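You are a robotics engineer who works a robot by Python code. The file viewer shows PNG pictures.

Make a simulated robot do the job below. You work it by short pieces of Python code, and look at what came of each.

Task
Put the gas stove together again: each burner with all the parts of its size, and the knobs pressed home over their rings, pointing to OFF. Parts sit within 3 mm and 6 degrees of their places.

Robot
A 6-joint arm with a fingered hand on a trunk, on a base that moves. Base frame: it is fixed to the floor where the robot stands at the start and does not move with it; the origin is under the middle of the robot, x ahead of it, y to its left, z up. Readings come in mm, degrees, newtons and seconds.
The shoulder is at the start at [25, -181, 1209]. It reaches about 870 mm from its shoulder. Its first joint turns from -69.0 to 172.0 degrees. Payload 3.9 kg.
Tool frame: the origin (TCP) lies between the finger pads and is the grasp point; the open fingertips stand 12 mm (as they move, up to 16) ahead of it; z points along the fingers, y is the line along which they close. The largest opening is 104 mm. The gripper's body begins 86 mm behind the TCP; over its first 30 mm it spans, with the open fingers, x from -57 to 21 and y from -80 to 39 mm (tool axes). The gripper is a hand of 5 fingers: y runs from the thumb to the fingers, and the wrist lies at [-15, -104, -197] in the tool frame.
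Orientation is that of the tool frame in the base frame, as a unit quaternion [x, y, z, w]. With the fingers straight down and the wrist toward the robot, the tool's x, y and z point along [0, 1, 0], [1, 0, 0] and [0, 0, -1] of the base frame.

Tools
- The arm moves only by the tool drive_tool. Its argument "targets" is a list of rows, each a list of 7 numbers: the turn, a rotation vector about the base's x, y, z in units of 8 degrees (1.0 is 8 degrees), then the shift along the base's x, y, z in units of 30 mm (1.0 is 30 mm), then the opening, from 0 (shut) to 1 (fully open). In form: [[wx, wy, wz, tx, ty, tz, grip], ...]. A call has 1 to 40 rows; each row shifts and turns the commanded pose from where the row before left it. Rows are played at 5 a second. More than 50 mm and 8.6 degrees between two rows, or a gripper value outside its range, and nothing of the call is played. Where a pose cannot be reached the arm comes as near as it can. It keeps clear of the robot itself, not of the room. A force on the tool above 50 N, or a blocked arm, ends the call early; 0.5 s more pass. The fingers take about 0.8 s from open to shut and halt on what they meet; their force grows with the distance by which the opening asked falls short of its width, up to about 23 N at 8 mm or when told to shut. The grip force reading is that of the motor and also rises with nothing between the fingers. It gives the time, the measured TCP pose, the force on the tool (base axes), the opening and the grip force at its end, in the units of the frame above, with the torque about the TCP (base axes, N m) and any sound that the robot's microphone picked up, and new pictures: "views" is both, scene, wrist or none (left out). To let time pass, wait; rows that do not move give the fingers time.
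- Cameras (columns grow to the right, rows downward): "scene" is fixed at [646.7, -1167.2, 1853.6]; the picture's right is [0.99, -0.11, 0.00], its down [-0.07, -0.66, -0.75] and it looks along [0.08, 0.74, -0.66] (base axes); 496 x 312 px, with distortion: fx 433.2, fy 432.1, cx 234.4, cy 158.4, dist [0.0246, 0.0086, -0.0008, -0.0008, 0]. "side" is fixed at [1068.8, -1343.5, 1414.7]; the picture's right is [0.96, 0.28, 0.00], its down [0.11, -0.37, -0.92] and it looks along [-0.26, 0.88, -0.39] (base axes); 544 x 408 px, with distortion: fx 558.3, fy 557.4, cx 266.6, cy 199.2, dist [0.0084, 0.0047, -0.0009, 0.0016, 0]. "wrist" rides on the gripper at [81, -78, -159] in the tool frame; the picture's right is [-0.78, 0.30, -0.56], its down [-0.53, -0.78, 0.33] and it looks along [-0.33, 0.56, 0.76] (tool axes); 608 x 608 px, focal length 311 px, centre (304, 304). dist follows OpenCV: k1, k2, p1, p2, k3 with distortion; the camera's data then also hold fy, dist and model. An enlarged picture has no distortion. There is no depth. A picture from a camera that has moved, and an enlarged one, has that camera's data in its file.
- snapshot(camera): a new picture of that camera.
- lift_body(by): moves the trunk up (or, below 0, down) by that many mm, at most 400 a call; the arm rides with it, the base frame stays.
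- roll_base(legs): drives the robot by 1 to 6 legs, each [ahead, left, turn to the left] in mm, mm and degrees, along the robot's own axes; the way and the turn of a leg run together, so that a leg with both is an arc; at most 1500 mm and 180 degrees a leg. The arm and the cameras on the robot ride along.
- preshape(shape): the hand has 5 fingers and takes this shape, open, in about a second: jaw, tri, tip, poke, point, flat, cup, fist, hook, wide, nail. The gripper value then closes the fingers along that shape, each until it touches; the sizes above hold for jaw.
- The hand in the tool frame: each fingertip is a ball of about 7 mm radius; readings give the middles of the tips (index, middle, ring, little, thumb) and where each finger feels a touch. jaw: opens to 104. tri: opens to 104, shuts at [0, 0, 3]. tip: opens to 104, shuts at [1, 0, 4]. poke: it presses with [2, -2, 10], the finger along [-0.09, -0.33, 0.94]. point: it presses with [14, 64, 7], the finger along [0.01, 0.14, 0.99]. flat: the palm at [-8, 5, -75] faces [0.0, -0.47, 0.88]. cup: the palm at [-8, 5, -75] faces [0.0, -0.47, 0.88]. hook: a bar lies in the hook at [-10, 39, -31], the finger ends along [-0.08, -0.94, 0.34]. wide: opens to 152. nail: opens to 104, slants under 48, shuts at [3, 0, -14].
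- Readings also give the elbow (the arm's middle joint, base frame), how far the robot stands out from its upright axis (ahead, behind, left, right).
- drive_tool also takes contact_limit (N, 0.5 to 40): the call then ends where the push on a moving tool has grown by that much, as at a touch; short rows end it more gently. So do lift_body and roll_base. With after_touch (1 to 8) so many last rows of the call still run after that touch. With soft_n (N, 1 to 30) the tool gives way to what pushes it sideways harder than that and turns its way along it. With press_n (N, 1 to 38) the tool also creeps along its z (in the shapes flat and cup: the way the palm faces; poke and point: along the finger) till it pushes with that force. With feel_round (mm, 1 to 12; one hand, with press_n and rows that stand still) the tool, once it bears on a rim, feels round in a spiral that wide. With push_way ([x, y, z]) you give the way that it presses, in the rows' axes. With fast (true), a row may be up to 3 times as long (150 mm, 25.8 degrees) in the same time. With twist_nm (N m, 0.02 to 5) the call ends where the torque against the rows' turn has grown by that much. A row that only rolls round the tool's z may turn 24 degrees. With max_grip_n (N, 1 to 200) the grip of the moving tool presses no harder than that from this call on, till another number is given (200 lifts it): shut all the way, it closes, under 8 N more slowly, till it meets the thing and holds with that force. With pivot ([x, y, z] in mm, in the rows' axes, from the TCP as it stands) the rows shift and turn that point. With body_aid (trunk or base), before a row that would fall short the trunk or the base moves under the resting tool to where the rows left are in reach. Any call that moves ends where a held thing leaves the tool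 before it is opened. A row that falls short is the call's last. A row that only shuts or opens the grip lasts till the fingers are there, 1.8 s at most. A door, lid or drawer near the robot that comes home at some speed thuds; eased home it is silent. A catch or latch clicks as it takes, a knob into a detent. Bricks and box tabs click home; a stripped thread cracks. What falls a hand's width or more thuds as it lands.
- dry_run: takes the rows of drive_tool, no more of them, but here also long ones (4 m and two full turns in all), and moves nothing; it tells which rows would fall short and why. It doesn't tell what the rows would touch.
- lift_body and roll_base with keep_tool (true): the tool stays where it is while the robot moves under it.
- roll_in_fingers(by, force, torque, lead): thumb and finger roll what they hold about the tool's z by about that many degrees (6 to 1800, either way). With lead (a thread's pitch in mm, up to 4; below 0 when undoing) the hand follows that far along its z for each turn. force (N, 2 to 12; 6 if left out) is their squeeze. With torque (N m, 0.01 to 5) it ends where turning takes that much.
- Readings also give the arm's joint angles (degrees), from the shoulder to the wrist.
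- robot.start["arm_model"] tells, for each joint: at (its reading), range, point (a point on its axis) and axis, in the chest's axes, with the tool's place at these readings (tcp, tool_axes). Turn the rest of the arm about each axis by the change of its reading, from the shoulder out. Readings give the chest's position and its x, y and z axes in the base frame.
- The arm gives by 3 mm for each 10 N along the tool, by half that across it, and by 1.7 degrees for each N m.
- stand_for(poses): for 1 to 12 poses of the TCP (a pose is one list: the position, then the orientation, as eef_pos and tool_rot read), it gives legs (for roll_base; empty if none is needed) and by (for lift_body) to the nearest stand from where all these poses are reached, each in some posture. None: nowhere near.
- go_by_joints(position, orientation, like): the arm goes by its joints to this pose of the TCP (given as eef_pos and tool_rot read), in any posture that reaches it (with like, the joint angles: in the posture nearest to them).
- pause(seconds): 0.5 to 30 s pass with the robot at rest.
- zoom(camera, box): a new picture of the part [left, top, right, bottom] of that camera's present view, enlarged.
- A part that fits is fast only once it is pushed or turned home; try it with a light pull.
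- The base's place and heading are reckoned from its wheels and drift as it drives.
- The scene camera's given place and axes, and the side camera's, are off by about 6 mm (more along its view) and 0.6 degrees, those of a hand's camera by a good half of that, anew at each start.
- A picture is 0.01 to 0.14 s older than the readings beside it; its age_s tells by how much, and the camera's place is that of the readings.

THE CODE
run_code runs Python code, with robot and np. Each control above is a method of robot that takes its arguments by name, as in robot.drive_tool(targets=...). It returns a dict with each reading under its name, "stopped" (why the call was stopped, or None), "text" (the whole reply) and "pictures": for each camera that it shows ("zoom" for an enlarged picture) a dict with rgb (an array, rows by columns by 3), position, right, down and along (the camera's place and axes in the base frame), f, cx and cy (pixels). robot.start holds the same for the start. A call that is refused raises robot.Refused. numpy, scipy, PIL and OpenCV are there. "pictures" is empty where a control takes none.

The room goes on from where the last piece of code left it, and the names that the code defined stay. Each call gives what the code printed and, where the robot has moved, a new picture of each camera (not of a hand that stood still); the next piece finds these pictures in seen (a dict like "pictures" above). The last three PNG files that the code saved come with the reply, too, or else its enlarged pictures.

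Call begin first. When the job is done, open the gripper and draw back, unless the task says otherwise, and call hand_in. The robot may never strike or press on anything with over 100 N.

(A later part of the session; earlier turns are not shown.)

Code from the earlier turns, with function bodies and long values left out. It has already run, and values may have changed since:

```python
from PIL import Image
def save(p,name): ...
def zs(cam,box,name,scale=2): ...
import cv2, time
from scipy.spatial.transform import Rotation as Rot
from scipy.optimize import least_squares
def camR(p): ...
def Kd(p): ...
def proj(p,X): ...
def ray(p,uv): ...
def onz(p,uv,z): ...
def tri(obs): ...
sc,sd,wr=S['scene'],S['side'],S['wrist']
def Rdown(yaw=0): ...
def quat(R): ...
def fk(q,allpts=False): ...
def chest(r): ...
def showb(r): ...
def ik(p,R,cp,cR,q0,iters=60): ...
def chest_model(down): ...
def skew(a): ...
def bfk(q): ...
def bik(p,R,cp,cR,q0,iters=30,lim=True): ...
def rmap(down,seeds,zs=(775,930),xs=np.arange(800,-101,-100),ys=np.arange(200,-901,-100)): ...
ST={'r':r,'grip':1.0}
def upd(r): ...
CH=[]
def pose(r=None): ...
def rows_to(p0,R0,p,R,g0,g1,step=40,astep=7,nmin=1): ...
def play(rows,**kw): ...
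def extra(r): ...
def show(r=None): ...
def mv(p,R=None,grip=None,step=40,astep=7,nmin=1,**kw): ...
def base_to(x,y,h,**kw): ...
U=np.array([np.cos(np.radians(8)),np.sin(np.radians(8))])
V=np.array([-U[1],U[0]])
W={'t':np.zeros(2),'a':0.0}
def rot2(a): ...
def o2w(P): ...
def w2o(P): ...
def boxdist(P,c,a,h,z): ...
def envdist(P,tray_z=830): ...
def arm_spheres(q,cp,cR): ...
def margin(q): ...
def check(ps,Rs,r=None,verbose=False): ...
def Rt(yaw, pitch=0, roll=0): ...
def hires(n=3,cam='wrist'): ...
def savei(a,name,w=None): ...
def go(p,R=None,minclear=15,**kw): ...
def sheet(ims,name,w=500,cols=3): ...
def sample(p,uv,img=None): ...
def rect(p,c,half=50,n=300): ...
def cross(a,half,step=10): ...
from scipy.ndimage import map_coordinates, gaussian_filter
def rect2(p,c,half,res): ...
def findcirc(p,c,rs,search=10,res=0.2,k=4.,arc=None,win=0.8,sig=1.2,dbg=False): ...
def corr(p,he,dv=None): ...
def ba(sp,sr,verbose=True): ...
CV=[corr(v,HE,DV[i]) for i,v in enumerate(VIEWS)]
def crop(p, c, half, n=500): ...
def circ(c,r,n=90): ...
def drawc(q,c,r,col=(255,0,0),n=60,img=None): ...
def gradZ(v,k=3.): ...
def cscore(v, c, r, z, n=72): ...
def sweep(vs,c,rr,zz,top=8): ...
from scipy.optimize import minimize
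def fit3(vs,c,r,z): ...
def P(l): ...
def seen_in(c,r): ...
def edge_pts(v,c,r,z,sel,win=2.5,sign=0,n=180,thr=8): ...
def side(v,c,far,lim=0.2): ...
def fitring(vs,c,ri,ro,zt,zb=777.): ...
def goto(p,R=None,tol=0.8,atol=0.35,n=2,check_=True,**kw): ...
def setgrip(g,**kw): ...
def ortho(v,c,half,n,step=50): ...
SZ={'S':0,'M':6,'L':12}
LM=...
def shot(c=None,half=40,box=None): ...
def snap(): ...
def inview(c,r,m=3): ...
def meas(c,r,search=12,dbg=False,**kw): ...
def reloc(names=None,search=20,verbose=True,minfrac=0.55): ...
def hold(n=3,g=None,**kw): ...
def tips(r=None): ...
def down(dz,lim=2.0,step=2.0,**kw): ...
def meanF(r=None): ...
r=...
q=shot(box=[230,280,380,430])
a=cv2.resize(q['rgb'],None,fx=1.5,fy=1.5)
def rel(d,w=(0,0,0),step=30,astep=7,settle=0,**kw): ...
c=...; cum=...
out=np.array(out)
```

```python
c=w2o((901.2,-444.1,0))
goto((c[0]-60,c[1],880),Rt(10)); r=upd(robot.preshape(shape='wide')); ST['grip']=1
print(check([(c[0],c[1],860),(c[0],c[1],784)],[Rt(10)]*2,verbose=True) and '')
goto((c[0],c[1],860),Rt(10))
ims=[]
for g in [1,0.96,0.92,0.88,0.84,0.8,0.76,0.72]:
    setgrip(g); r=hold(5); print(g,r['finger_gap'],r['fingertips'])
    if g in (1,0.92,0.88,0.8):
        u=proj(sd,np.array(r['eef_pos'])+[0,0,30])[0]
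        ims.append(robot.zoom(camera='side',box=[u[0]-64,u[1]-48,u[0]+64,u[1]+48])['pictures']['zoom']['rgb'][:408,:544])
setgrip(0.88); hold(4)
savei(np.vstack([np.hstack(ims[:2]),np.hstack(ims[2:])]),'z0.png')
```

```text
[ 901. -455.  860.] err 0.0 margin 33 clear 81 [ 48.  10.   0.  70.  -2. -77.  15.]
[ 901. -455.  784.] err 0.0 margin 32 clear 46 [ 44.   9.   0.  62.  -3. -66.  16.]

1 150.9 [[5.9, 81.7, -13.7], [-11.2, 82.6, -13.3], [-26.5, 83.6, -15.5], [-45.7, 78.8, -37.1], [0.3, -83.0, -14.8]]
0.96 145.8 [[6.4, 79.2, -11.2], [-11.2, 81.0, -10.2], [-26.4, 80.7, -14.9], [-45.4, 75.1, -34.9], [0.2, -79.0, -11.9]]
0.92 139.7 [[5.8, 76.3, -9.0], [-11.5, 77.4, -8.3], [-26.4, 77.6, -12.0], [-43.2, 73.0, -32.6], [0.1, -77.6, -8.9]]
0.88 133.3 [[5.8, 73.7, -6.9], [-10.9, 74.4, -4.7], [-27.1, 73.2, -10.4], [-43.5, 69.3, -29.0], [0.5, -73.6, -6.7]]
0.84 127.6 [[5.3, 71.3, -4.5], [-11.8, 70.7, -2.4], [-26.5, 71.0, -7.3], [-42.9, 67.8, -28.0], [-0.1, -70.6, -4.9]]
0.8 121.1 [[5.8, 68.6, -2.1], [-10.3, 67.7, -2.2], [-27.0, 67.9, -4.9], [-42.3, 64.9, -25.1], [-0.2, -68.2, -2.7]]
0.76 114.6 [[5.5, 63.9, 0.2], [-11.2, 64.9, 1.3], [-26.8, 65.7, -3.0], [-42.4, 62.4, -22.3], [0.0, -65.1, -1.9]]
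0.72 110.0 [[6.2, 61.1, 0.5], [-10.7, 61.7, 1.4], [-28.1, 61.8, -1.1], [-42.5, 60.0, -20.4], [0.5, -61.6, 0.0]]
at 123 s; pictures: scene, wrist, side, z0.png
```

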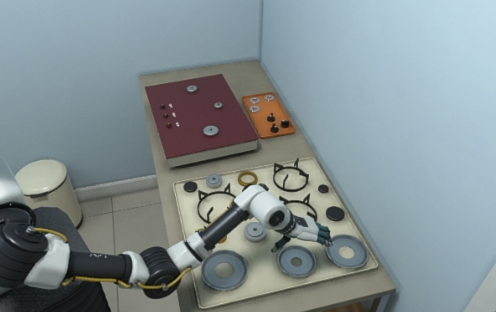

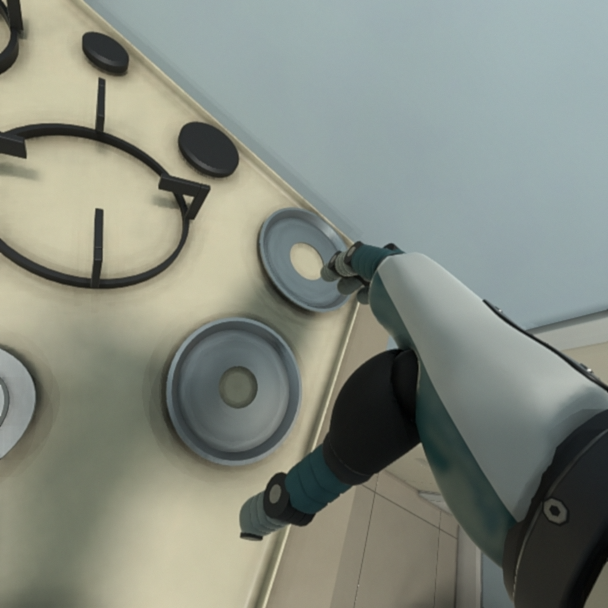

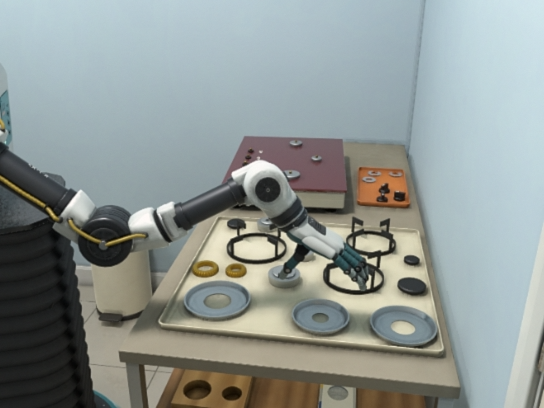

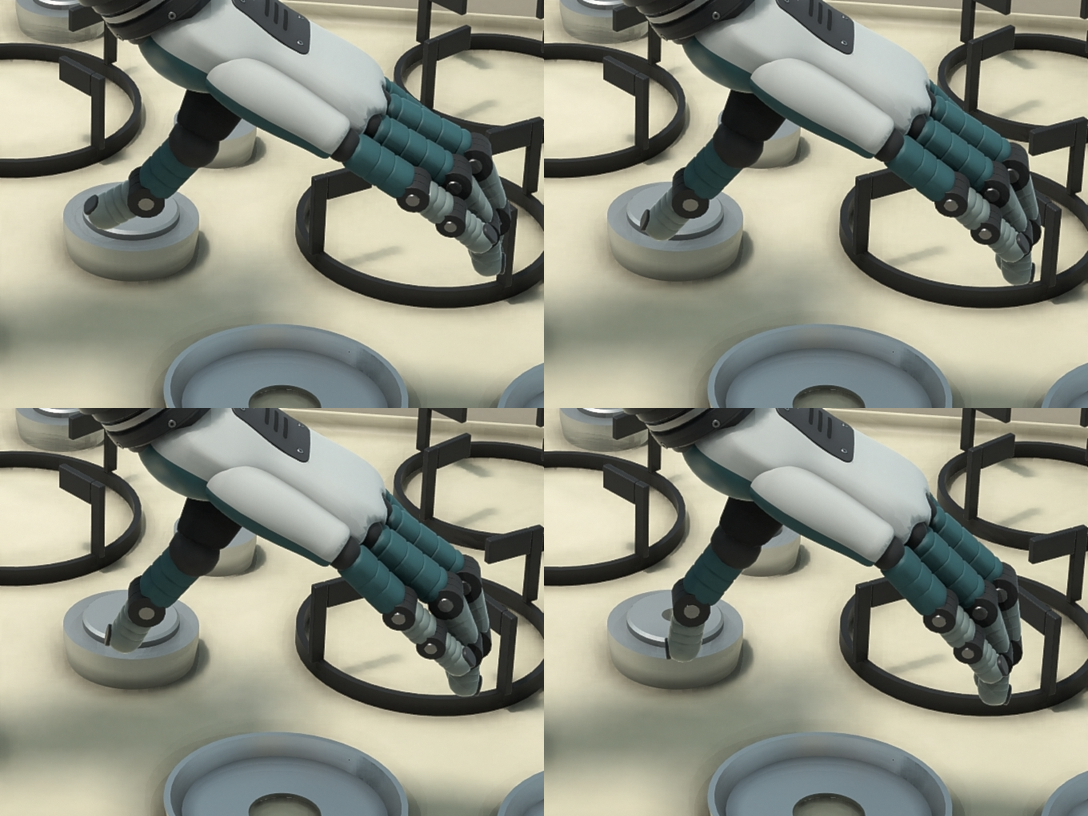

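```python
def intool(X,r=None):
    p,R=pose(r); return (np.array(X)-p)@R
def aim(c,z,off=(0,0),R=None):
    """TCP position that puts point c at tool offset off, at height z"""
    R=pose()[1] if R is None else R
    p=np.array(c,float)-R@np.array([off[0],off[1],0]); p[2]=z; return p
setgrip(0.84); hold(3)
snap(); o=meas(w2o(LM['bowlS'][:3]),16.8,8); print(o['c'],o['r'],o['frac'])
R=Rt(10)
goto(aim(o['c'],810,(-2.5,0)),R); snap(); o=meas(o['c'],16.8,5); print(o['c'],o['r'],o['frac'],intool(o['c']))
p=aim(o['c'],784.6,(-2.5,0)); rel(p-pose()[0],step=8,contact_limit=4); show()
snap(); o=meas(o['c'],16.8,5); print(o['c'],o['r'],o['frac'],intool(o['c']))
def sidez(c,half=110,cam='side'):
    C={'side':sd,'scene':sc}[cam]; c=np.array(c,float); u=proj(C,c)[0]; s=half*C['f']/((c-C['position'])@C['along'])
    H,Wd=C['rgb'].shape[:2]; k=H/Wd
    l=np.clip(u[0]-s,0,Wd-2*s); t=np.clip(u[1]-s*k,0,H-2*s*k)
    return robot.zoom(camera=cam,box=[float(l),float(t),float(l+2*s),float(t+2*s*k)])['pictures']['zoom']
def peek(name='z0.png',half=110,dz=15,box=(170,220,430,480)):
    a=sidez(o2w(pose()[0])+[0,0,dz],half)['rgb']; b=shot(box=box)['rgb']
    a=cv2.resize(a,(int(a.shape[1]*608/a.shape[0]),608),interpolation=cv2.INTER_CUBIC); savei(np.hstack([a,b]),name)
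peek(box=(140,200,460,520))
```

```text
[ 902.22 -452.37  779.2 ] 16.71840921312583 1.0
[ 902.54 -453.17  779.2 ] 16.73509013334665 0.8888888888888888 [-2.87  0.95 32.1 ]
t 127.9 pos [903.4, -447.9, 784.8] yaw 10.0 tilt 0.2 F [0.2, 0.3, 0.3] M [-0.03, 0.03, -0.01] gap 128.2 gf 0.1 stop None ["joints allow a turn about the tool's z of: [60.0, -60.0]"]
[ 902.   -452.35  779.2 ] 16.62503657913115 0.8444444444444444 [-4.14 -2.14  5.61]
at 128 s; pictures: scene, wrist, side, z0.png
```

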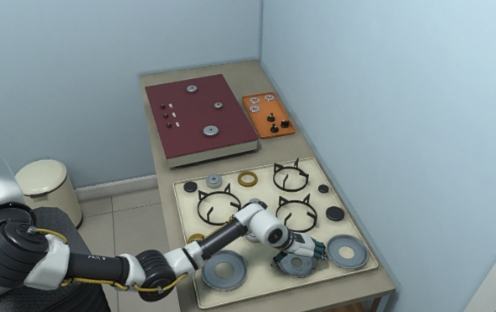

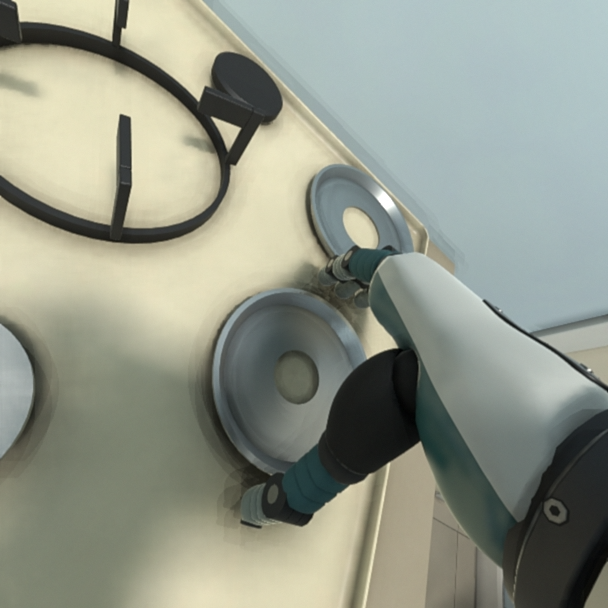

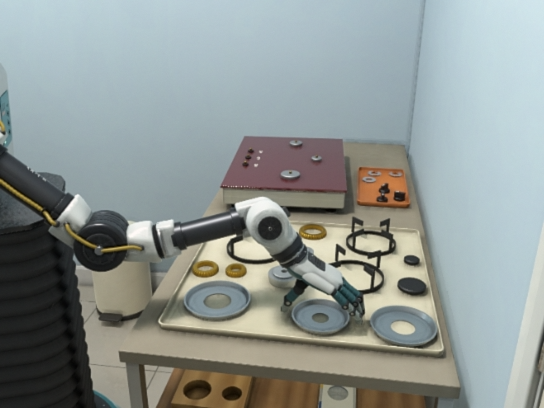

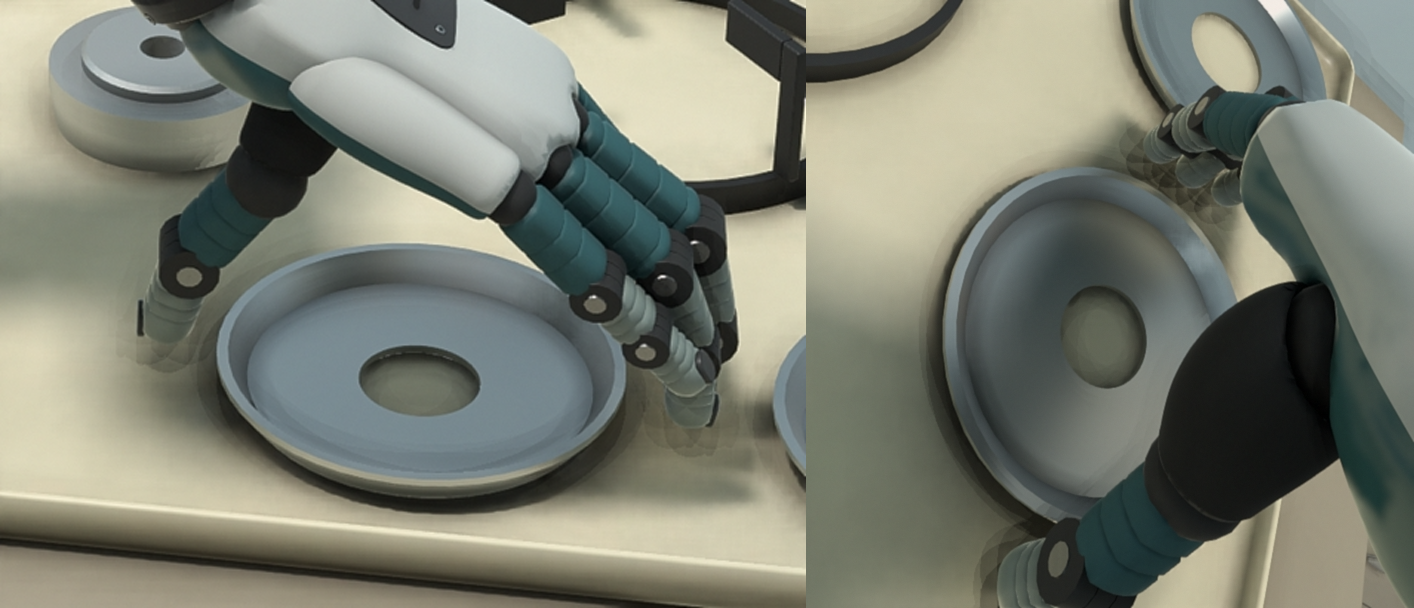

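```python
def touch(r=None):
    r=r or ST['r']; return r.get('touch')
R=pose()[1]; d=R@np.array([-2,-1.5,0]); rel((d[0],d[1],-0.3))
r=play([[0]*6+[g] for g in (0.79,0.75,0.71,0.68,0.68,0.68)],max_grip_n=14); show(); print(r['fingertips'],touch())
rel((0,0,8),step=2); r=rel((0,0,22),step=6,settle=3); show(); print(r['fingertips'],touch())
peek(box=(140,200,460,520))
```

```text
t 130.8 pos [901.9, -452.3, 783.8] yaw 9.9 tilt 0.1 F [-0.6, 0.1, 2.3] M [-0.01, -0.08, 0.01] gap 111.6 gf 14.5 stop None ['mean force: [0.06, 0.11, 0.48]', 'touch: [[3.9, 57.5, 0.5], [-10.2, 56.6, 1.5], -, -, [0.0, -53.5, 0.4]]', "joints allow a turn about the tool's z of: [60.0, -60.0]"]
[[6.1, 61.8, 1.1], [-10.6, 61.6, 2.6], [-27.4, 58.6, -0.6], [-43.0, 55.9, -18.0], [0.4, -58.3, 0.4]] [[3.9, 57.5, 0.5], [-10.2, 56.6, 1.5], None, None, [0.0, -53.5, 0.4]]
t 133.6 pos [900.7, -451.7, 814.0] yaw 9.8 tilt 0.1 F [-0.4, -1.1, -0.9] M [-0.02, 0.0, 0.0] gap 110.6 gf 14.2 stop None ['mean force: [-0.02, 0.12, -0.37]', 'touch: [[5.4, 56.7, 1.4], [-10.0, 57.6, 1.0], [-24.6, 51.3, -0.1], -, [0.4, -54.1, 0.1]]', "joints allow a turn about the tool's z of: [60.0, -60.0]"]
[[6.8, 60.6, 2.0], [-11.7, 62.8, 1.3], [-28.6, 55.8, -0.3], [-43.0, 55.9, -18.0], [0.4, -58.3, 0.4]] [[5.4, 56.7, 1.4], [-10.0, 57.6, 1.0], [-24.6, 51.3, -0.1], None, [0.4, -54.1, 0.1]]
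at 134 s; pictures: scene, wrist, side, z0.png
```

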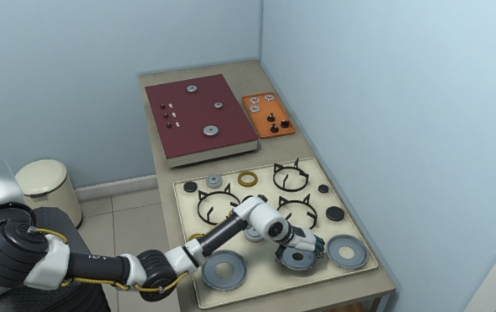

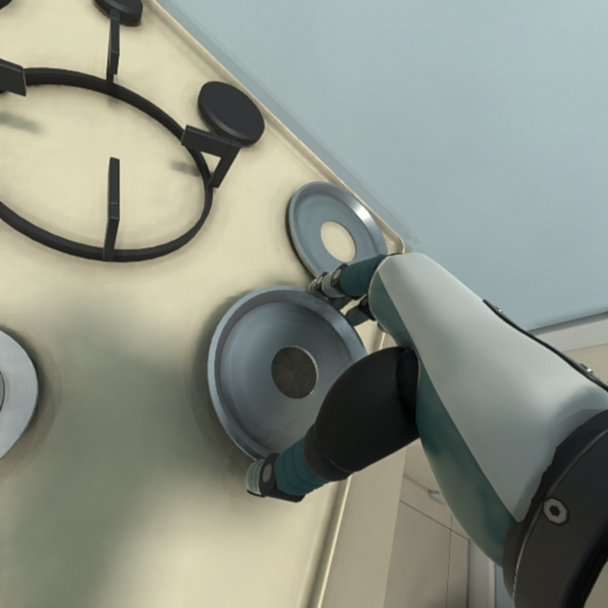

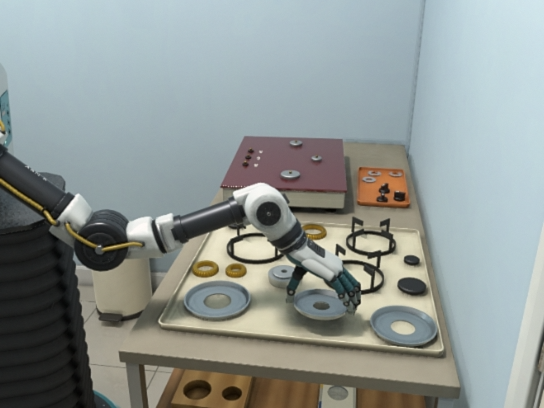

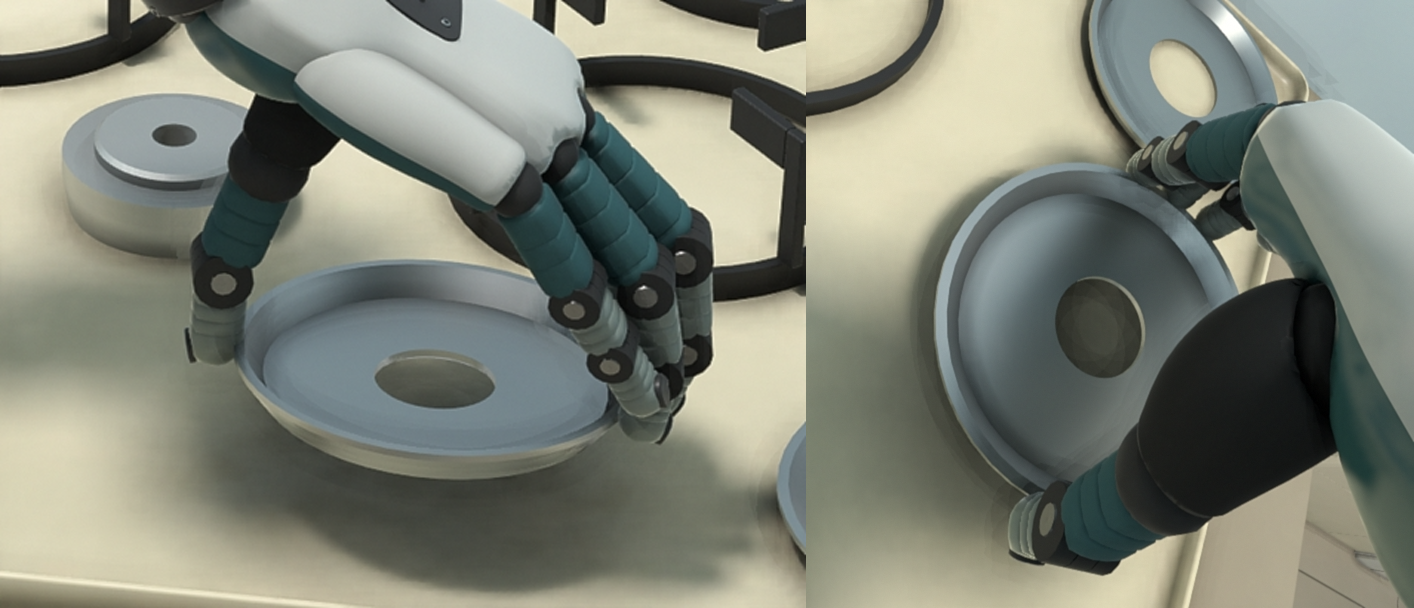

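```python
def axisR(tx,ty): return Rot.from_rotvec(np.radians([tx,ty,0])).as_matrix()
def model_pts(x,circs,n=120):
    # x: cx,cy,cz,tx,ty ; circs: (r,dz[,sel]) ; returns points, tangents
    R=axisR(x[3],x[4]); th=np.linspace(0,2*np.pi,n,endpoint=False); Pp=[];T=[]
    for cc in circs:
        r,dz=cc[:2]; t=th if len(cc)<3 else th[cc[2](th)]
        Pp.append(np.c_[r*np.cos(t),r*np.sin(t),np.full(len(t),dz)]); T.append(np.c_[-np.sin(t),np.cos(t),0*t])
    return np.vstack(Pp)@R.T+x[:3],np.vstack(T)@R.T
def uvn(v,X,T):
    uv=proj(v,X); t=proj(v,X+0.1*T)-uv; t/=np.linalg.norm(t,axis=1,keepdims=True); return uv,np.c_[t[:,1],-t[:,0]]
def tensor(v,blur,k=2.5):
    key=('T',blur,k)
    if key not in v:
        f=gaussian_filter(v['rgb'].astype(np.float32),(1,1,0)); gy,gx=np.gradient(f,axis=(0,1))
        xx,xy,yy=(gx*gx).mean(2),(gx*gy).mean(2),(gy*gy).mean(2); m=xx+yy+k*k
        Z=np.dstack([(xx-yy)/m,2*xy/m]).astype(np.float32)
        v[key]=cv2.GaussianBlur(Z,(0,0),blur) if blur else Z
    return v[key]
def pscore(v,x,circs,blur):
    uv,nn=uvn(v,*model_pts(x,circs)); s=sample(v,uv[None],tensor(v,blur))[0]
    return (s[:,0]*(nn[:,0]**2-nn[:,1]**2)+s[:,1]*2*nn[:,0]*nn[:,1]).mean()
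def refine(v,x,circs,sig=(3,3,3,10,10),x0=None,wins=(4,2.5,2)):
    x=np.array(x,float); x0=x.copy() if x0 is None else np.array(x0,float); sig=np.array(sig,float)
    if 'f32' not in v: v['f32']=gaussian_filter(v['rgb'].astype(np.float32),(0.8,0.8,0))
    for w in wins:
        uv,nn=uvn(v,*model_pts(x,circs)); d=np.arange(-w-1,w+1.01,0.25)
        I=sample(v,uv[:,None]+d[None,:,None]*nn[:,None],v['f32'])
        G=np.sqrt((np.gradient(gaussian_filter(I,(0,2,0)),axis=1)**2).mean(2))*4
        j=G.argmax(1); ii=np.arange(len(j)); H=v['rgb'].shape[0]
        ok=(G[ii,j]>1.5)&(j>2)&(j<len(d)-3)&((uv>5)&(uv<H-5)).all(1)
        E=uv+d[j][:,None]*nn
        def f(y):
            u=proj(v,model_pts(y,circs)[0]); return np.r_[((u-E)*nn).sum(1)[ok]/0.5,(y-x0)/sig*2]
        o=least_squares(f,x,loss='cauchy',f_scale=1.5); x=o.x
    return x,(np.abs(o.fun[:-5])<1.6).sum()/len(uv)
def fitpart(v,x0,circs,spread=(3,3,2,10,10),nstart=24,sig=None,seed=0):
    x0=np.array(x0,float); sp=np.array(spread,float); rs=np.random.RandomState(seed)
    C=[x0]+[x0+sp*rs.uniform(-1,1,5) for i in range(600)]
    C=sorted(C,key=lambda x:-pscore(v,x,circs,4))[:max(3,nstart//4)]; best=None
    for c in C:
        x=c
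        for blur,s in ((4,0.3),(1.2,0.1)):
            o=minimize(lambda y:-pscore(v,y,circs,blur)+0.01*(np.maximum(np.abs(y-x0)/sp-1,0)**2).sum(),x,method='Nelder-Mead',options=dict(initial_simplex=np.vstack([x,x+np.diag(sp*s)]),xatol=0.05,fatol=2e-3,maxfev=250)); x=o.x
        if best is None or o.fun<best[0]: best=(o.fun,x)
    x,fr=refine(v,best[1],circs,sig=sp*2 if sig is None else sig,x0=x0)
    return x,fr
def overlay(v,x,circs,img=None,col=(255,0,0),n=60):
    img=v['rgb'].copy() if img is None else img
    for u in proj(v,model_pts(x,circs,n)[0]): cv2.circle(img,(int(round((u[0]-0.5)*16)),int(round((u[1]-0.5)*16))),14,col,-1,cv2.LINE_AA,4)
    return img
def bowlC(s): d=SZ[s]; return [(16.8+d,2.1),(47.2+d,2.1),(53+d,10.1),(56+d,10.1)]
snap(); p,R=pose(); c0=p+R@np.array([-2.5,0,9.]); v=shot(c0,62)
t0=time.time(); x,fr=fitpart(v,np.r_[c0,0,0],bowlC('S'),spread=(4,4,3,12,20)); print(x,fr,intool(x[:3]),R.T@axisR(*x[3:])[:,2],time.time()-t0)
savei(overlay(v,x,bowlC('S')),'z0.png',900)
```

```text
[ 902.99 -453.51  804.74   -5.38   -0.08] 0.5083333333333333 [-2.16  1.96  9.26] [ 0.09  0.01 -1.  ] 2.093574285507202
at 134 s; pictures: z0.png
```

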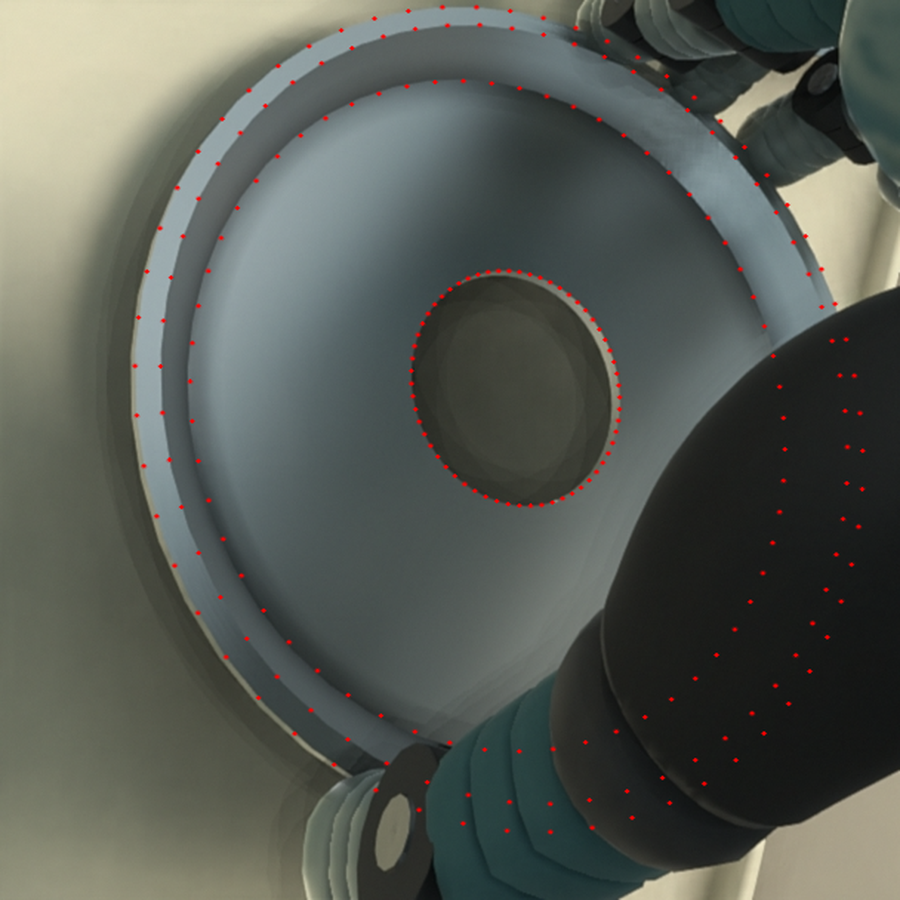

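```python
for n_,c,r_,vi in [('hubS',(742,283,858.3),15.9,(6,7,8)),('hubM',(642,420,858.3),21.9,(7,)),('k1',(542,178,854),9.2,(7,)),('k2',(530,243,854),9.2,(7,)),('k3',(518,307,854),9.2,(7,))]:
    for i in vi:
        o=findcirc(CV[i],c,np.arange(r_-1,r_+1.1,.25),10); print(n_,i,o['c'],o['r'],o['frac'])
def chest_robot(c):
    down,(bx,by,bh),cp,cA=c; Rz=Rot.from_euler('z',bh,degrees=True).as_matrix()
    return down,Rz.T@(np.array(cp)-[bx,by,0]),np.degrees(np.arcsin(-cA[0][2]))
D=np.array([np.r_[d,p,a] for d,p,a in map(chest_robot,CH)]); 
for d in np.unique(np.round(D[:,0]/10)): print(D[np.round(D[:,0]/10)==d].mean(0))
CM=[(-457,-30,1353,0),(-314,-13,1210,3.23),(-278,-4,1174,4.95),(-218,12,1112,8.66),(-120,45,1012,15),(0,90,890,24)]
def chest_at(base,down):
    A=np.array(sorted(CM)); x,z,pt=[np.interp(down,A[:,0],A[:,k]) for k in (1,2,3)]
    Rz=Rot.from_euler('z',base[2],degrees=True).as_matrix()
    return Rz@np.array([x,-3,z])+[base[0],base[1],0],Rz@Rot.from_euler('y',pt,degrees=True).as_matrix()
BIN=np.array([-150,500.])
def wbase(r=None):
    b=(r or ST['r'])['robot x, y, heading']; p=o2w((b[0],b[1],0)); return np.array([p[0],p[1],b[2]+W['a']])
def plan(poses,downs=(-280,),us=(165,120,60,0),vs=None,hs=np.arange(-20,101,10),top=5,minmargin=8,minclear=20,wm=0.0):
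    """poses in the world frame; returns good stands"""
    c=np.mean([p[:2] for p,R in poses],0); v0=c@V
    vs=np.arange(v0-500,v0+351,50) if vs is None else vs
    B=np.array([(*(U*u+V*v),h,d) for u in us for v in vs for h in hs for d in downs])
    B=B[(np.linalg.norm(B[:,:2]-BIN,axis=1)>440)&(B[:,1]>-720)&(B[:,1]<370)]
    cps,cRs=map(np.array,zip(*[chest_at(b[:3],b[3]) for b in B]))
    q=np.tile([35.,30,0,95,15,-85,10],(len(B),1)); ok=np.ones(len(B),bool); M=np.full(len(B),99.); C=np.full(len(B),999.); SG=np.full(len(B),999.); Q=[]
    for k,(p,R) in enumerate(poses):
        pc=np.einsum('ni,nij->nj',np.array(p,float)-cps,cRs); Rc=cRs.transpose(0,2,1)@R
        q,e=bik(pc,Rc,np.zeros(3),np.eye(3),q,iters=30 if k==0 else 16); ok&=e<1
        M=np.minimum(M,margin(q)); Sx,rad=arm_spheres(q,np.zeros(3),np.eye(3))
        Sw=np.einsum('nij,nkj->nki',cRs,Sx)+cps[:,None]; C=np.minimum(C,(envdist(Sw)-rad).min(1))
        pp,RR,Pj,A=bfk(q); J=np.concatenate([np.cross(A,pp[:,None]-Pj),300*A],2); SG=np.minimum(SG,np.linalg.svd(J,compute_uv=False)[:,-1]); Q.append(q.copy())
    cur=wbase(); dist=np.linalg.norm(B[:,:2]-cur[:2],axis=1)+3*np.abs(B[:,2]-cur[2])
    score=np.minimum(M,22)+np.minimum(C,60)/3+np.minimum(SG,70)/3-dist*(0.004+wm)-np.abs(B[:,3]-ST['r']['trunk travel left (down, up)'][0])*0.02
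    good=ok&(M>minmargin)&(C>minclear); score[~good]=-999; out=[]
    for i in np.argsort(-score)[:top]:
        if good[i]: out.append(B[i]); print(np.round(B[i]),'margin %.0f clear %.0f sing %.0f'%(M[i],C[i],SG[i]),np.round(Q[-1][i]))
    if not out: print('no stand; reachable',ok.sum())
    return out
t0=time.time()
for yaw in (10,30,50,70):
    print(yaw); o=plan([((742,283,z),Rt(yaw)) for z in (950,858)],top=2)
print(time.time()-t0)
```

```text
hubS 6 [742.72 282.38 858.3 ] 15.995883255451629 0.8388888888888889
hubS 7 [742.85 282.4  858.3 ] 16.030012109263634 0.7888888888888889
hubS 8 [742.76 282.2  858.3 ] 15.966198059824876 0.7888888888888889
hubM 7 [643.15 421.46 858.3 ] 22.033758481857706 0.7055555555555556
k1 7 [542.99 178.27 854.  ] 9.774676786470575 0.8111111111111111
k2 7 [531.04 242.99 854.  ] 9.77215360865829 0.8111111111111111
k3 7 [519.07 307.81 854.  ] 9.852401433613654 0.8722222222222222
[-278.63   -5.16   -4.06 1174.78    4.92]
[-218.     12.7    -3.56 1112.4     8.66]
10
[ 201. -247.   70. -280.] margin 24 clear 74 sing 76 [ 59.   1.   0.  45. -31. -80.  60.]
[ 157. -254.   80. -280.] margin 24 clear 70 sing 76 [ 56.  17.   0.  48. -21. -81.  59.]
30
[ 208. -297.   80. -280.] margin 29 clear 66 sing 85 [ 55.  13.   0.  53. -16. -75.  42.]
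[ 164. -303.   90. -280.] margin 29 clear 68 sing 77 [ 49.  30.   0.  55.  -4. -75.  44.]
50
[ 208. -297.   80. -280.] margin 31 clear 63 sing 93 [ 52.  17.   0.  60.  -1. -73.  21.]
[ 157. -254.   70. -280.] margin 34 clear 81 sing 77 [ 58.  11.   0.  50.  -1. -68.  14.]
70
[ 201. -247.   60. -280.] margin 22 clear 94 sing 72 [ 61.  -1.   0.  48.   6. -68. -10.]
[ 208. -297.   80. -280.] margin 31 clear 72 sing 88 [ 52.  21.   0.  61.  15. -72.  -1.]
1.4851229190826416
at 134 s; pictures: none, as the robot has not moved
```

```python
LM['hubS']=(742.8,282.3,858.3,15.95); LM['hubM']=(643.1,421.4,858.3,21.95)
LM['k1']=(543,178.3,854,9.8); LM['k2']=(531,243,854,9.8); LM['k3']=(519.1,307.8,854,9.8)
def sweep_clear(path,held=(75,15)):
    r=ST['r']; cp,cR=chest(r); Sx,rad=arm_spheres(np.array(r['joint angles']),cp,cR); p,R=pose()
    th=np.linspace(0,2*np.pi,8,endpoint=False)
    Hs=p+np.c_[held[0]*np.cos(th),held[0]*np.sin(th),np.full(8,held[1]-10)]@R.T
    Pp=np.vstack([Sx[0],Hs]); rad=np.r_[rad,np.full(8,10)]
    b=r['robot x, y, heading']; L=Pp.copy(); L[:,:2]=(Pp[:,:2]-b[:2])@rot2(b[2]); m=999
    for a,b2 in zip(path[:-1],path[1:]):
        for s in np.linspace(0,1,15):
            bb=a+(b2-a)*s; Q=L.copy(); Q[:,:2]=L[:,:2]@rot2(bb[2]).T+bb[:2]
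            m=min(m,(envdist(Q)-rad).min(),(680-Q[:,1]-rad).min())
    return m
def stand(b,held=(75,15),minclear=20):
    cur=wbase(); tg=np.array(b[:3],float)
    p1=[cur,np.r_[tg[:2],cur[2]],tg]; p2=[cur,np.r_[cur[:2],tg[2]],tg]
    m1,m2=sweep_clear(p1,held),sweep_clear(p2,held)
    if max(m1,m2)<minclear: raise RuntimeError('sweep %.0f %.0f'%(m1,m2))
    t=w2o((tg[0],tg[1],0)); h=tg[2]-W['a']; bx,by,bh=ST['r']['robot x, y, heading']
    if m1>=m2-5 and m1>=minclear: r=base_to(t[0],t[1],h)
    else:
        d=rot2(h).T@(t[:2]-[bx,by]); legs=[]
        if abs(h-bh)>0.8: legs.append([0.,0.,float(h-bh)])
        if np.hypot(*d)>5: legs.append([float(d[0]),float(d[1]),0.])
        r=upd(robot.roll_base(legs=legs))
    print('stand',np.round(wbase(),1),'u %.0f'%(wbase()[:2]@U),'sweep %.0f %.0f'%(m1,m2),r['stopped'],'gap',r['finger_gap'],'gf',r['grasp_force'])
    return r
def Rw(R): return Rot.from_euler('z',-W['a'],degrees=True).as_matrix()@R   # world orientation -> odometry
p,R=pose(); go((p[0],p[1],930),R,step=20); 
def heldfit(circs,c_tool,half,spread=(3,3,2,8,8),tilt_tool=None,img=False):
    snap(); p,R=pose(); c0=p+R@np.array(c_tool,float); v=shot(c0,half)
    nz=R@(np.array([0,0,-1.]) if tilt_tool is None else tilt_tool); t0=np.degrees([-np.arcsin(nz[1]),np.arcsin(nz[0])])
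    x,fr=fitpart(v,np.r_[c0,t0],circs,spread=spread); nt=R.T@axisR(*x[3:])[:,2]
    print('held',intool(x[:3]),'tilt(world) %.1f %.1f'%tuple(x[3:]),'n_tool',np.round(nt,3).tolist(),'fr %.2f'%fr)
    return dict(x=x,ct=intool(x[:3]),nt=nt,v=v,fr=fr,circs=circs)
H=heldfit(bowlC('S'),(-2.2,2,9.3),62,tilt_tool=np.array([.09,.01,-1]))
stand((205,-290,80)); show()
H=heldfit(bowlC('S'),H['ct'],62,tilt_tool=H['nt'])
Image.new('RGB',(8,8)).save('n.png')
```

```text
held [-2.98  1.19 10.96] tilt(world) -5.6 0.2 n_tool [0.095, 0.021, -0.995] fr 0.55
stand [ 208.9 -290.8   77.9] u 166 sweep 53 53 None gap 110.3 gf 14.3
t 139.2 pos [686.8, 275.8, 929.0] yaw 57.6 tilt 0.2 F [-0.7, -0.6, -1.0] M [0.0, 0.01, -0.02] gap 110.3 gf 14.3 stop None ['touch: [[5.2, 56.9, 2.4], [-9.7, 56.9, 2.7], [-24.5, 51.4, 1.1], -, [0.4, -54.5, 0.0]]']
held [-2.98  2.48 10.23] tilt(world) -2.9 -2.5 n_tool [0.063, 0.015, -0.998] fr 0.59
at 139 s; pictures: scene, wrist, side, n.png
```

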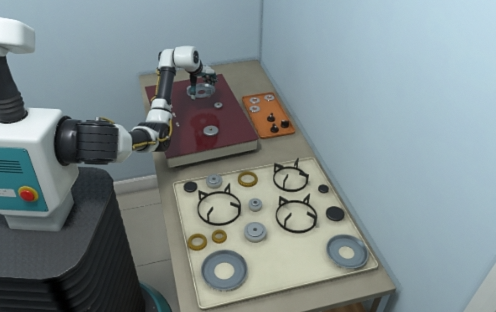

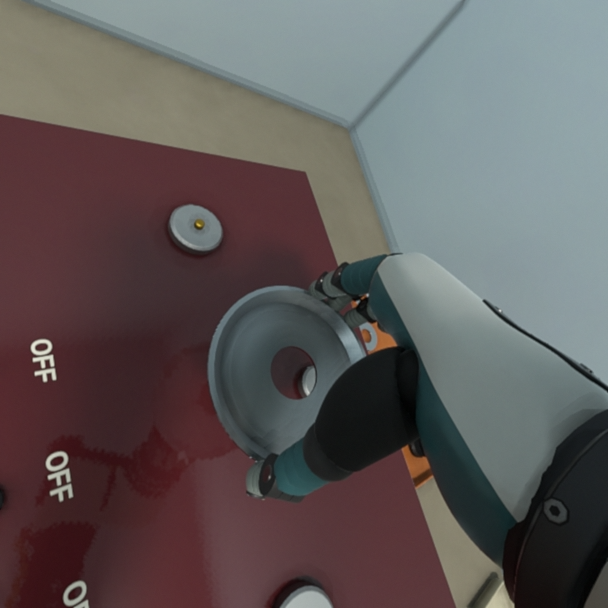

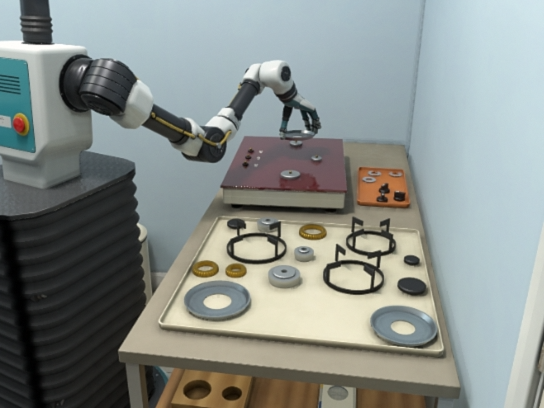

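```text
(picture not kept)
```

```python
goto((775,200,930),Rt(50)); reloc(['hubS','hubM','hubL','k1','k2','k3'],search=30)
def hubC(s):
    d=SZ[s]; return [(15.95+d,7.8),(13.7+d,10.0),(3.8,14.5)]
ZS=850.5
def measfixed(c,circs,search=6,half=None,sigz=1.0):
    """upright round part at known height: returns x (5)"""
    c=np.array(c,float); v=shot(c+[0,0,8],half or max(cc[0] for cc in circs)+search+4)
    x,fr=fitpart(v,np.r_[c,0,0],circs,spread=(search,search,sigz,0.05,0.05),nstart=12)
    return x,fr,v
c=w2o((742.8,282.3,ZS)); x,fr,v=measfixed(c,hubC('S')); print(x,fr,o2w(x[:3])); hub=x[:3].copy()
savei(overlay(v,x,hubC('S')),'z0.png')
```

```text
reloc ['hubS'] t [-10.44   9.5 ] a 0.18 res [0.]
[754.04 270.31 850.8   -0.01   0.  ] 0.6833333333333333 [742.73 282.23 850.8 ]
at 141 s; pictures: scene, wrist, side, z0.png
```

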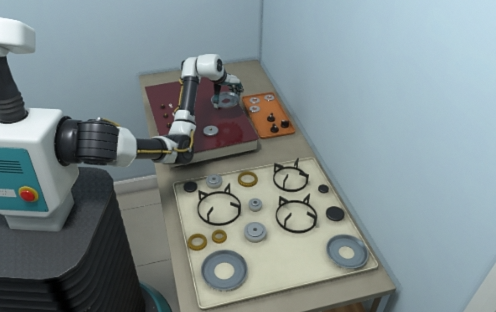

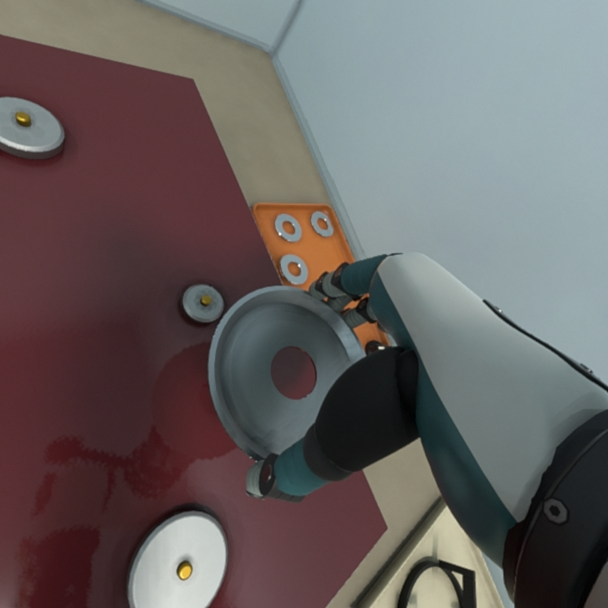

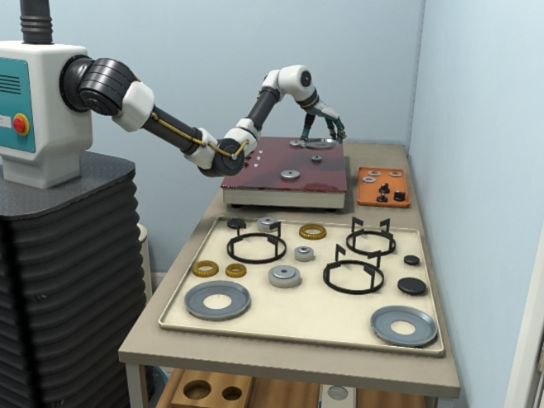

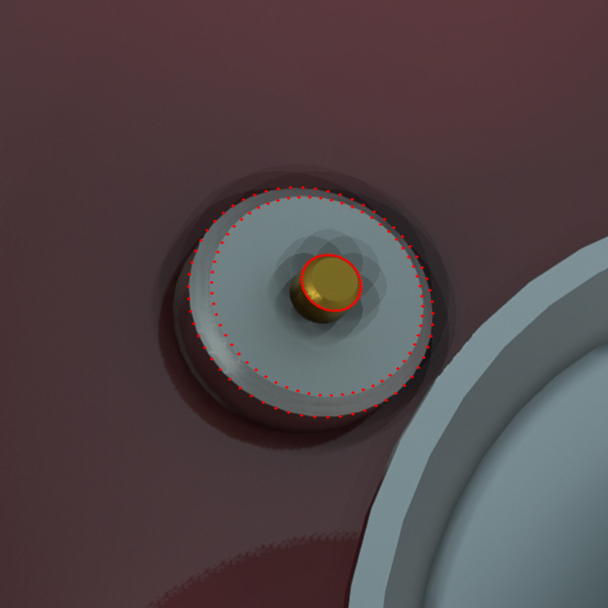

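```python
def levelR(R,nt):
    n=R@nt; n/=np.linalg.norm(n); ax=np.cross(n,[0,0,1.]); return Rot.from_rotvec(ax).as_matrix()@R
def over(H,c,dz,R): return np.array(c,float)+[0,0,dz]-R@H['ct']
H=heldfit(bowlC('S'),H['ct'],62,tilt_tool=H['nt'])
R=levelR(Rt(50),H['nt'])
goto(over(H,hub,40,R),R); goto(over(H,hub,13.5,R),R,step=8,contact_limit=4); show()
H=heldfit(bowlC('S'),H['ct'],62,tilt_tool=H['nt'])
x,fr,v=measfixed(hub,hubC('S')[1:],search=4); print(x,fr,'bowl-hub',H['x'][:3]-x[:3])
savei(overlay(v,H['x'],bowlC('S'),overlay(v,x,hubC('S')),(0,255,0)),'z0.png')
```

```text
held [-2.82  0.66 10.53] tilt(world) -3.1 -2.0 n_tool [0.06, 0.02, -0.998] fr 0.61
t 145.6 pos [751.5, 270.6, 876.0] yaw 50.2 tilt 3.5 F [-0.2, 0.2, 0.3] M [0.0, 0.0, 0.0] gap 97.3 gf 0.0 stop stopped in row 1: the held thing left the tool; the commanded pose is now the measured one ["joints allow a turn about the tool's z of: [60.0, -60.0]", 'stopped in row 1: the held thing left the tool; the commanded pose is now the measured one']
held [-2.03 14.69 17.38] tilt(world) -7.7 5.5 n_tool [0.071, 0.179, -0.981] fr 0.53
[751.78 270.72 854.52  -0.4    0.61] 0.625 bowl-hub [10.06 10.72  4.23]
at 146 s; pictures: scene, wrist, side, z0.png
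```

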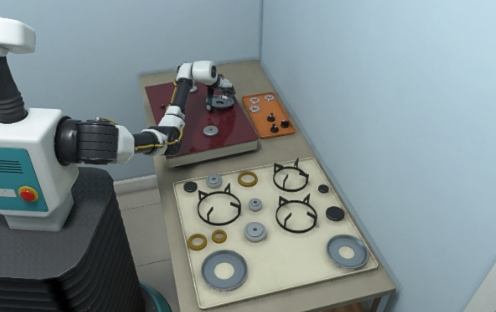

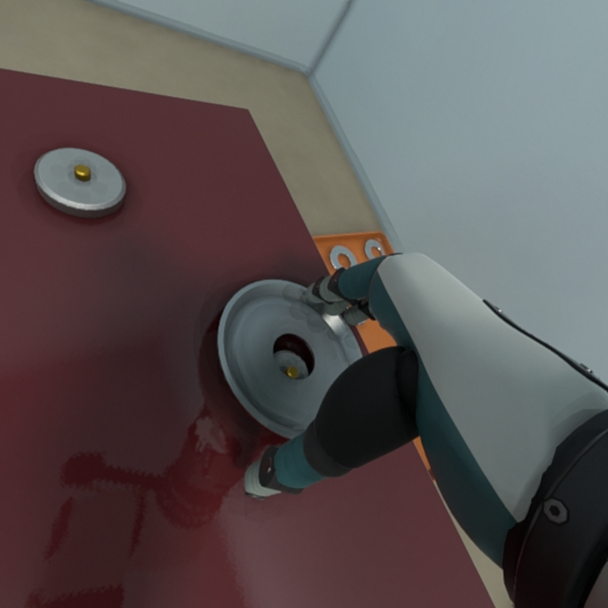

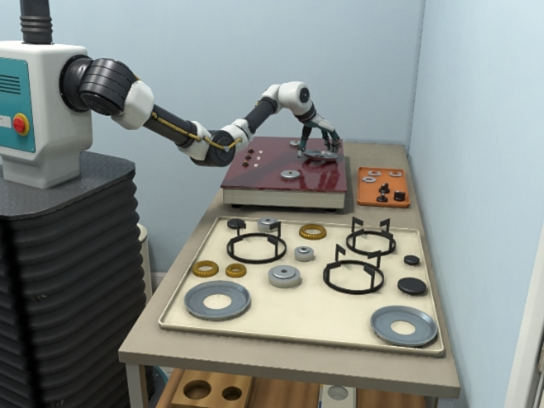

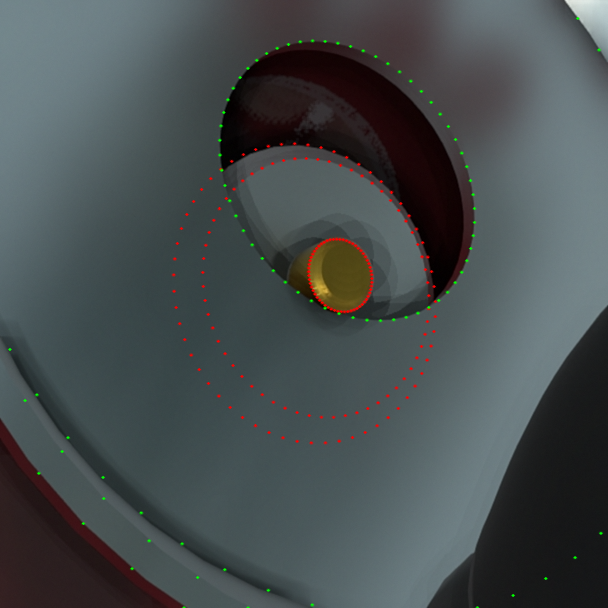

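```python
print(ST['r']['fingertips'])
setgrip(0.9); rel((0,0,25)); goto(hub+[0,0,60],Rt(50)); snap()
v=shot(hub+[8,8,8],72)
xb,fr=fitpart(v,np.r_[hub+[9,9,7],-7,6],bowlC('S'),spread=(6,6,5,10,10),nstart=32); print(xb,fr,xb[:3]-hub)
a=overlay(v,xb,bowlC('S')); b=sidez(o2w(hub),90)['rgb']; b=cv2.resize(b,(806,608),interpolation=cv2.INTER_CUBIC)
savei(np.hstack([a,b]),'z0.png')
```

```text
[[6.3, 58.1, 2.7], [-11.1, 57.8, 4.3], [-27.5, 59.0, 0.2], [-43.1, 57.6, -19.2], [0.9, -59.5, 0.7]]
[761.28 282.12 858.47  -7.87   5.4 ] 0.81875 [ 7.24 11.81  7.68]
at 149 s; pictures: scene, wrist, side, z0.png
```

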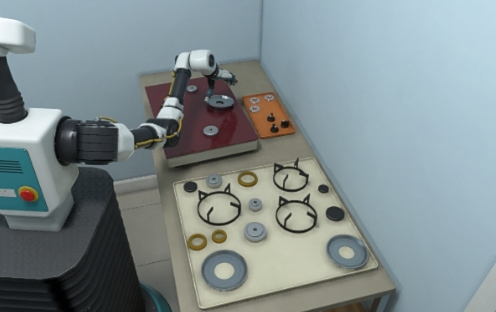

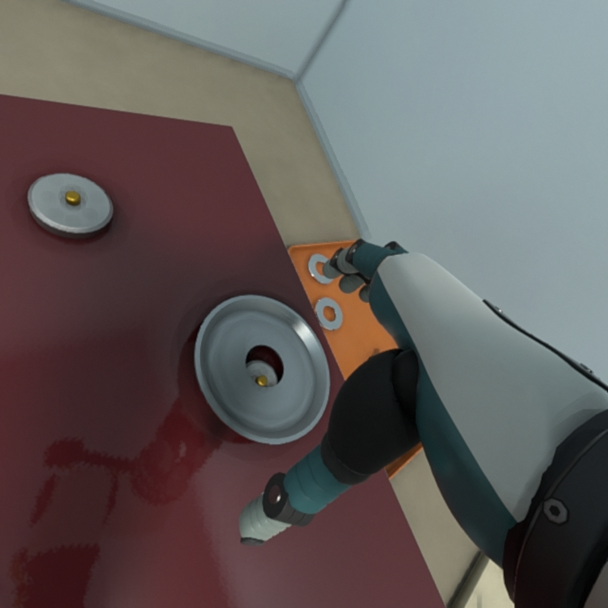

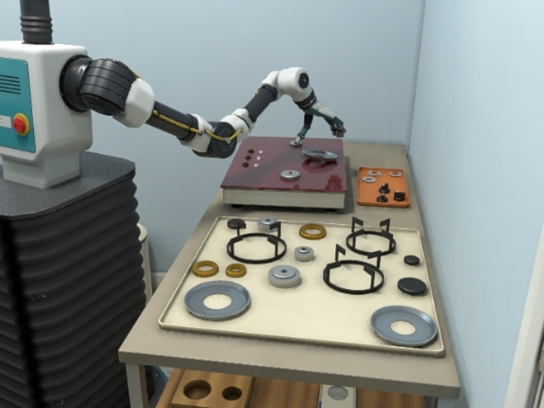

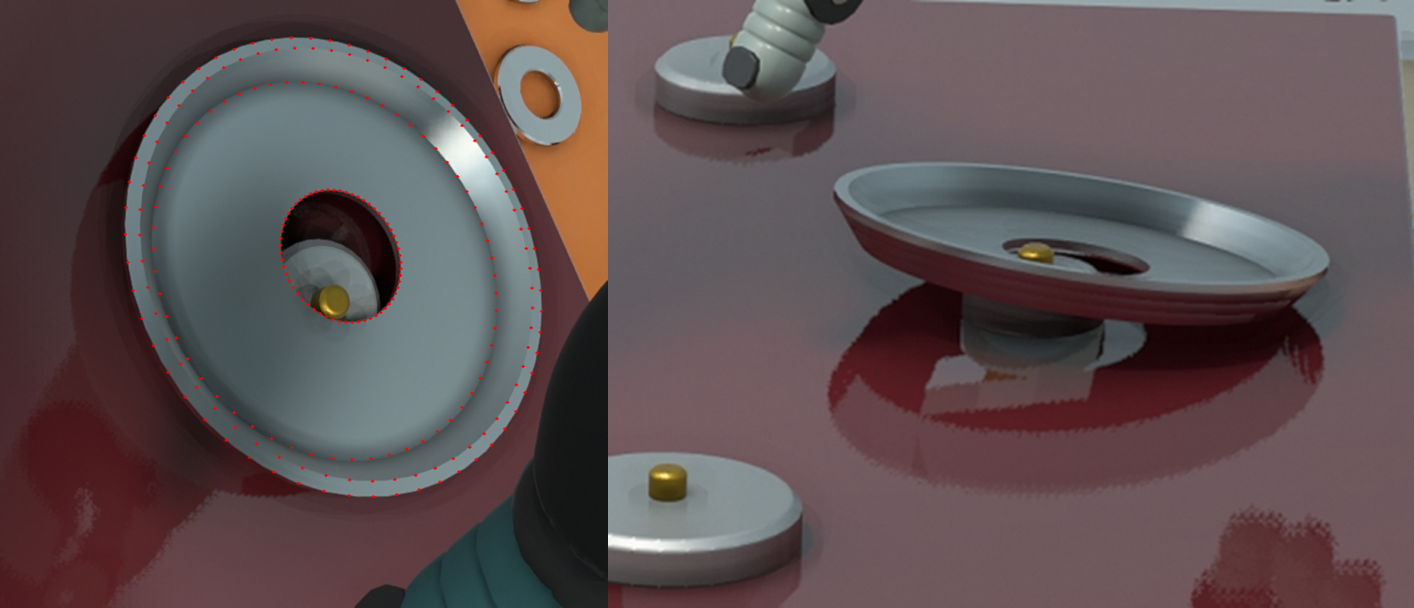

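```python
setgrip(0.92); hold(3)
R=Rt(58.5); ey=R[:,1]
p=aim(hub,885,(-2.5,-3),R); goto(p,R); p[2]=851.0; r=goto(p,R,step=6,contact_limit=3); show(); print(r['fingertips'])
r=rel(-ey*12,step=1.5,contact_limit=4); show()
snap(); v=shot(hub+[0,0,8],66)
xb,fr=fitpart(v,np.r_[hub+[2,3,5],-4,3],bowlC('S'),spread=(6,6,5,10,10),nstart=32); print(xb,fr,xb[:3]-hub)
peek(box=(140,200,460,520))
```

```text
t 155.0 pos [756.1, 273.6, 852.0] yaw 57.8 tilt 0.4 F [0.6, 0.1, -0.4] M [0.02, -0.02, 0.02] gap 140.2 gf 0.0 stop None ["joints allow a turn about the tool's z of: [60.0, -40.0]"]
[[6.5, 75.7, -8.8], [-10.6, 77.5, -7.6], [-27.9, 77.2, -12.1], [-43.7, 72.9, -33.0], [-0.3, -78.3, -8.8]]
t 157.1 pos [747.9, 263.6, 850.7] yaw 58.0 tilt 0.3 F [-0.2, -0.4, -0.3] M [0.0, -0.01, 0.0] gap 140.3 gf 0.1 stop None ["joints allow a turn about the tool's z of: [60.0, -50.0]"]
[757.34 274.3  858.54  -7.53   4.5 ] 0.5854166666666667 [3.3  3.99 7.75]
at 157 s; pictures: scene, wrist, side, z0.png
```

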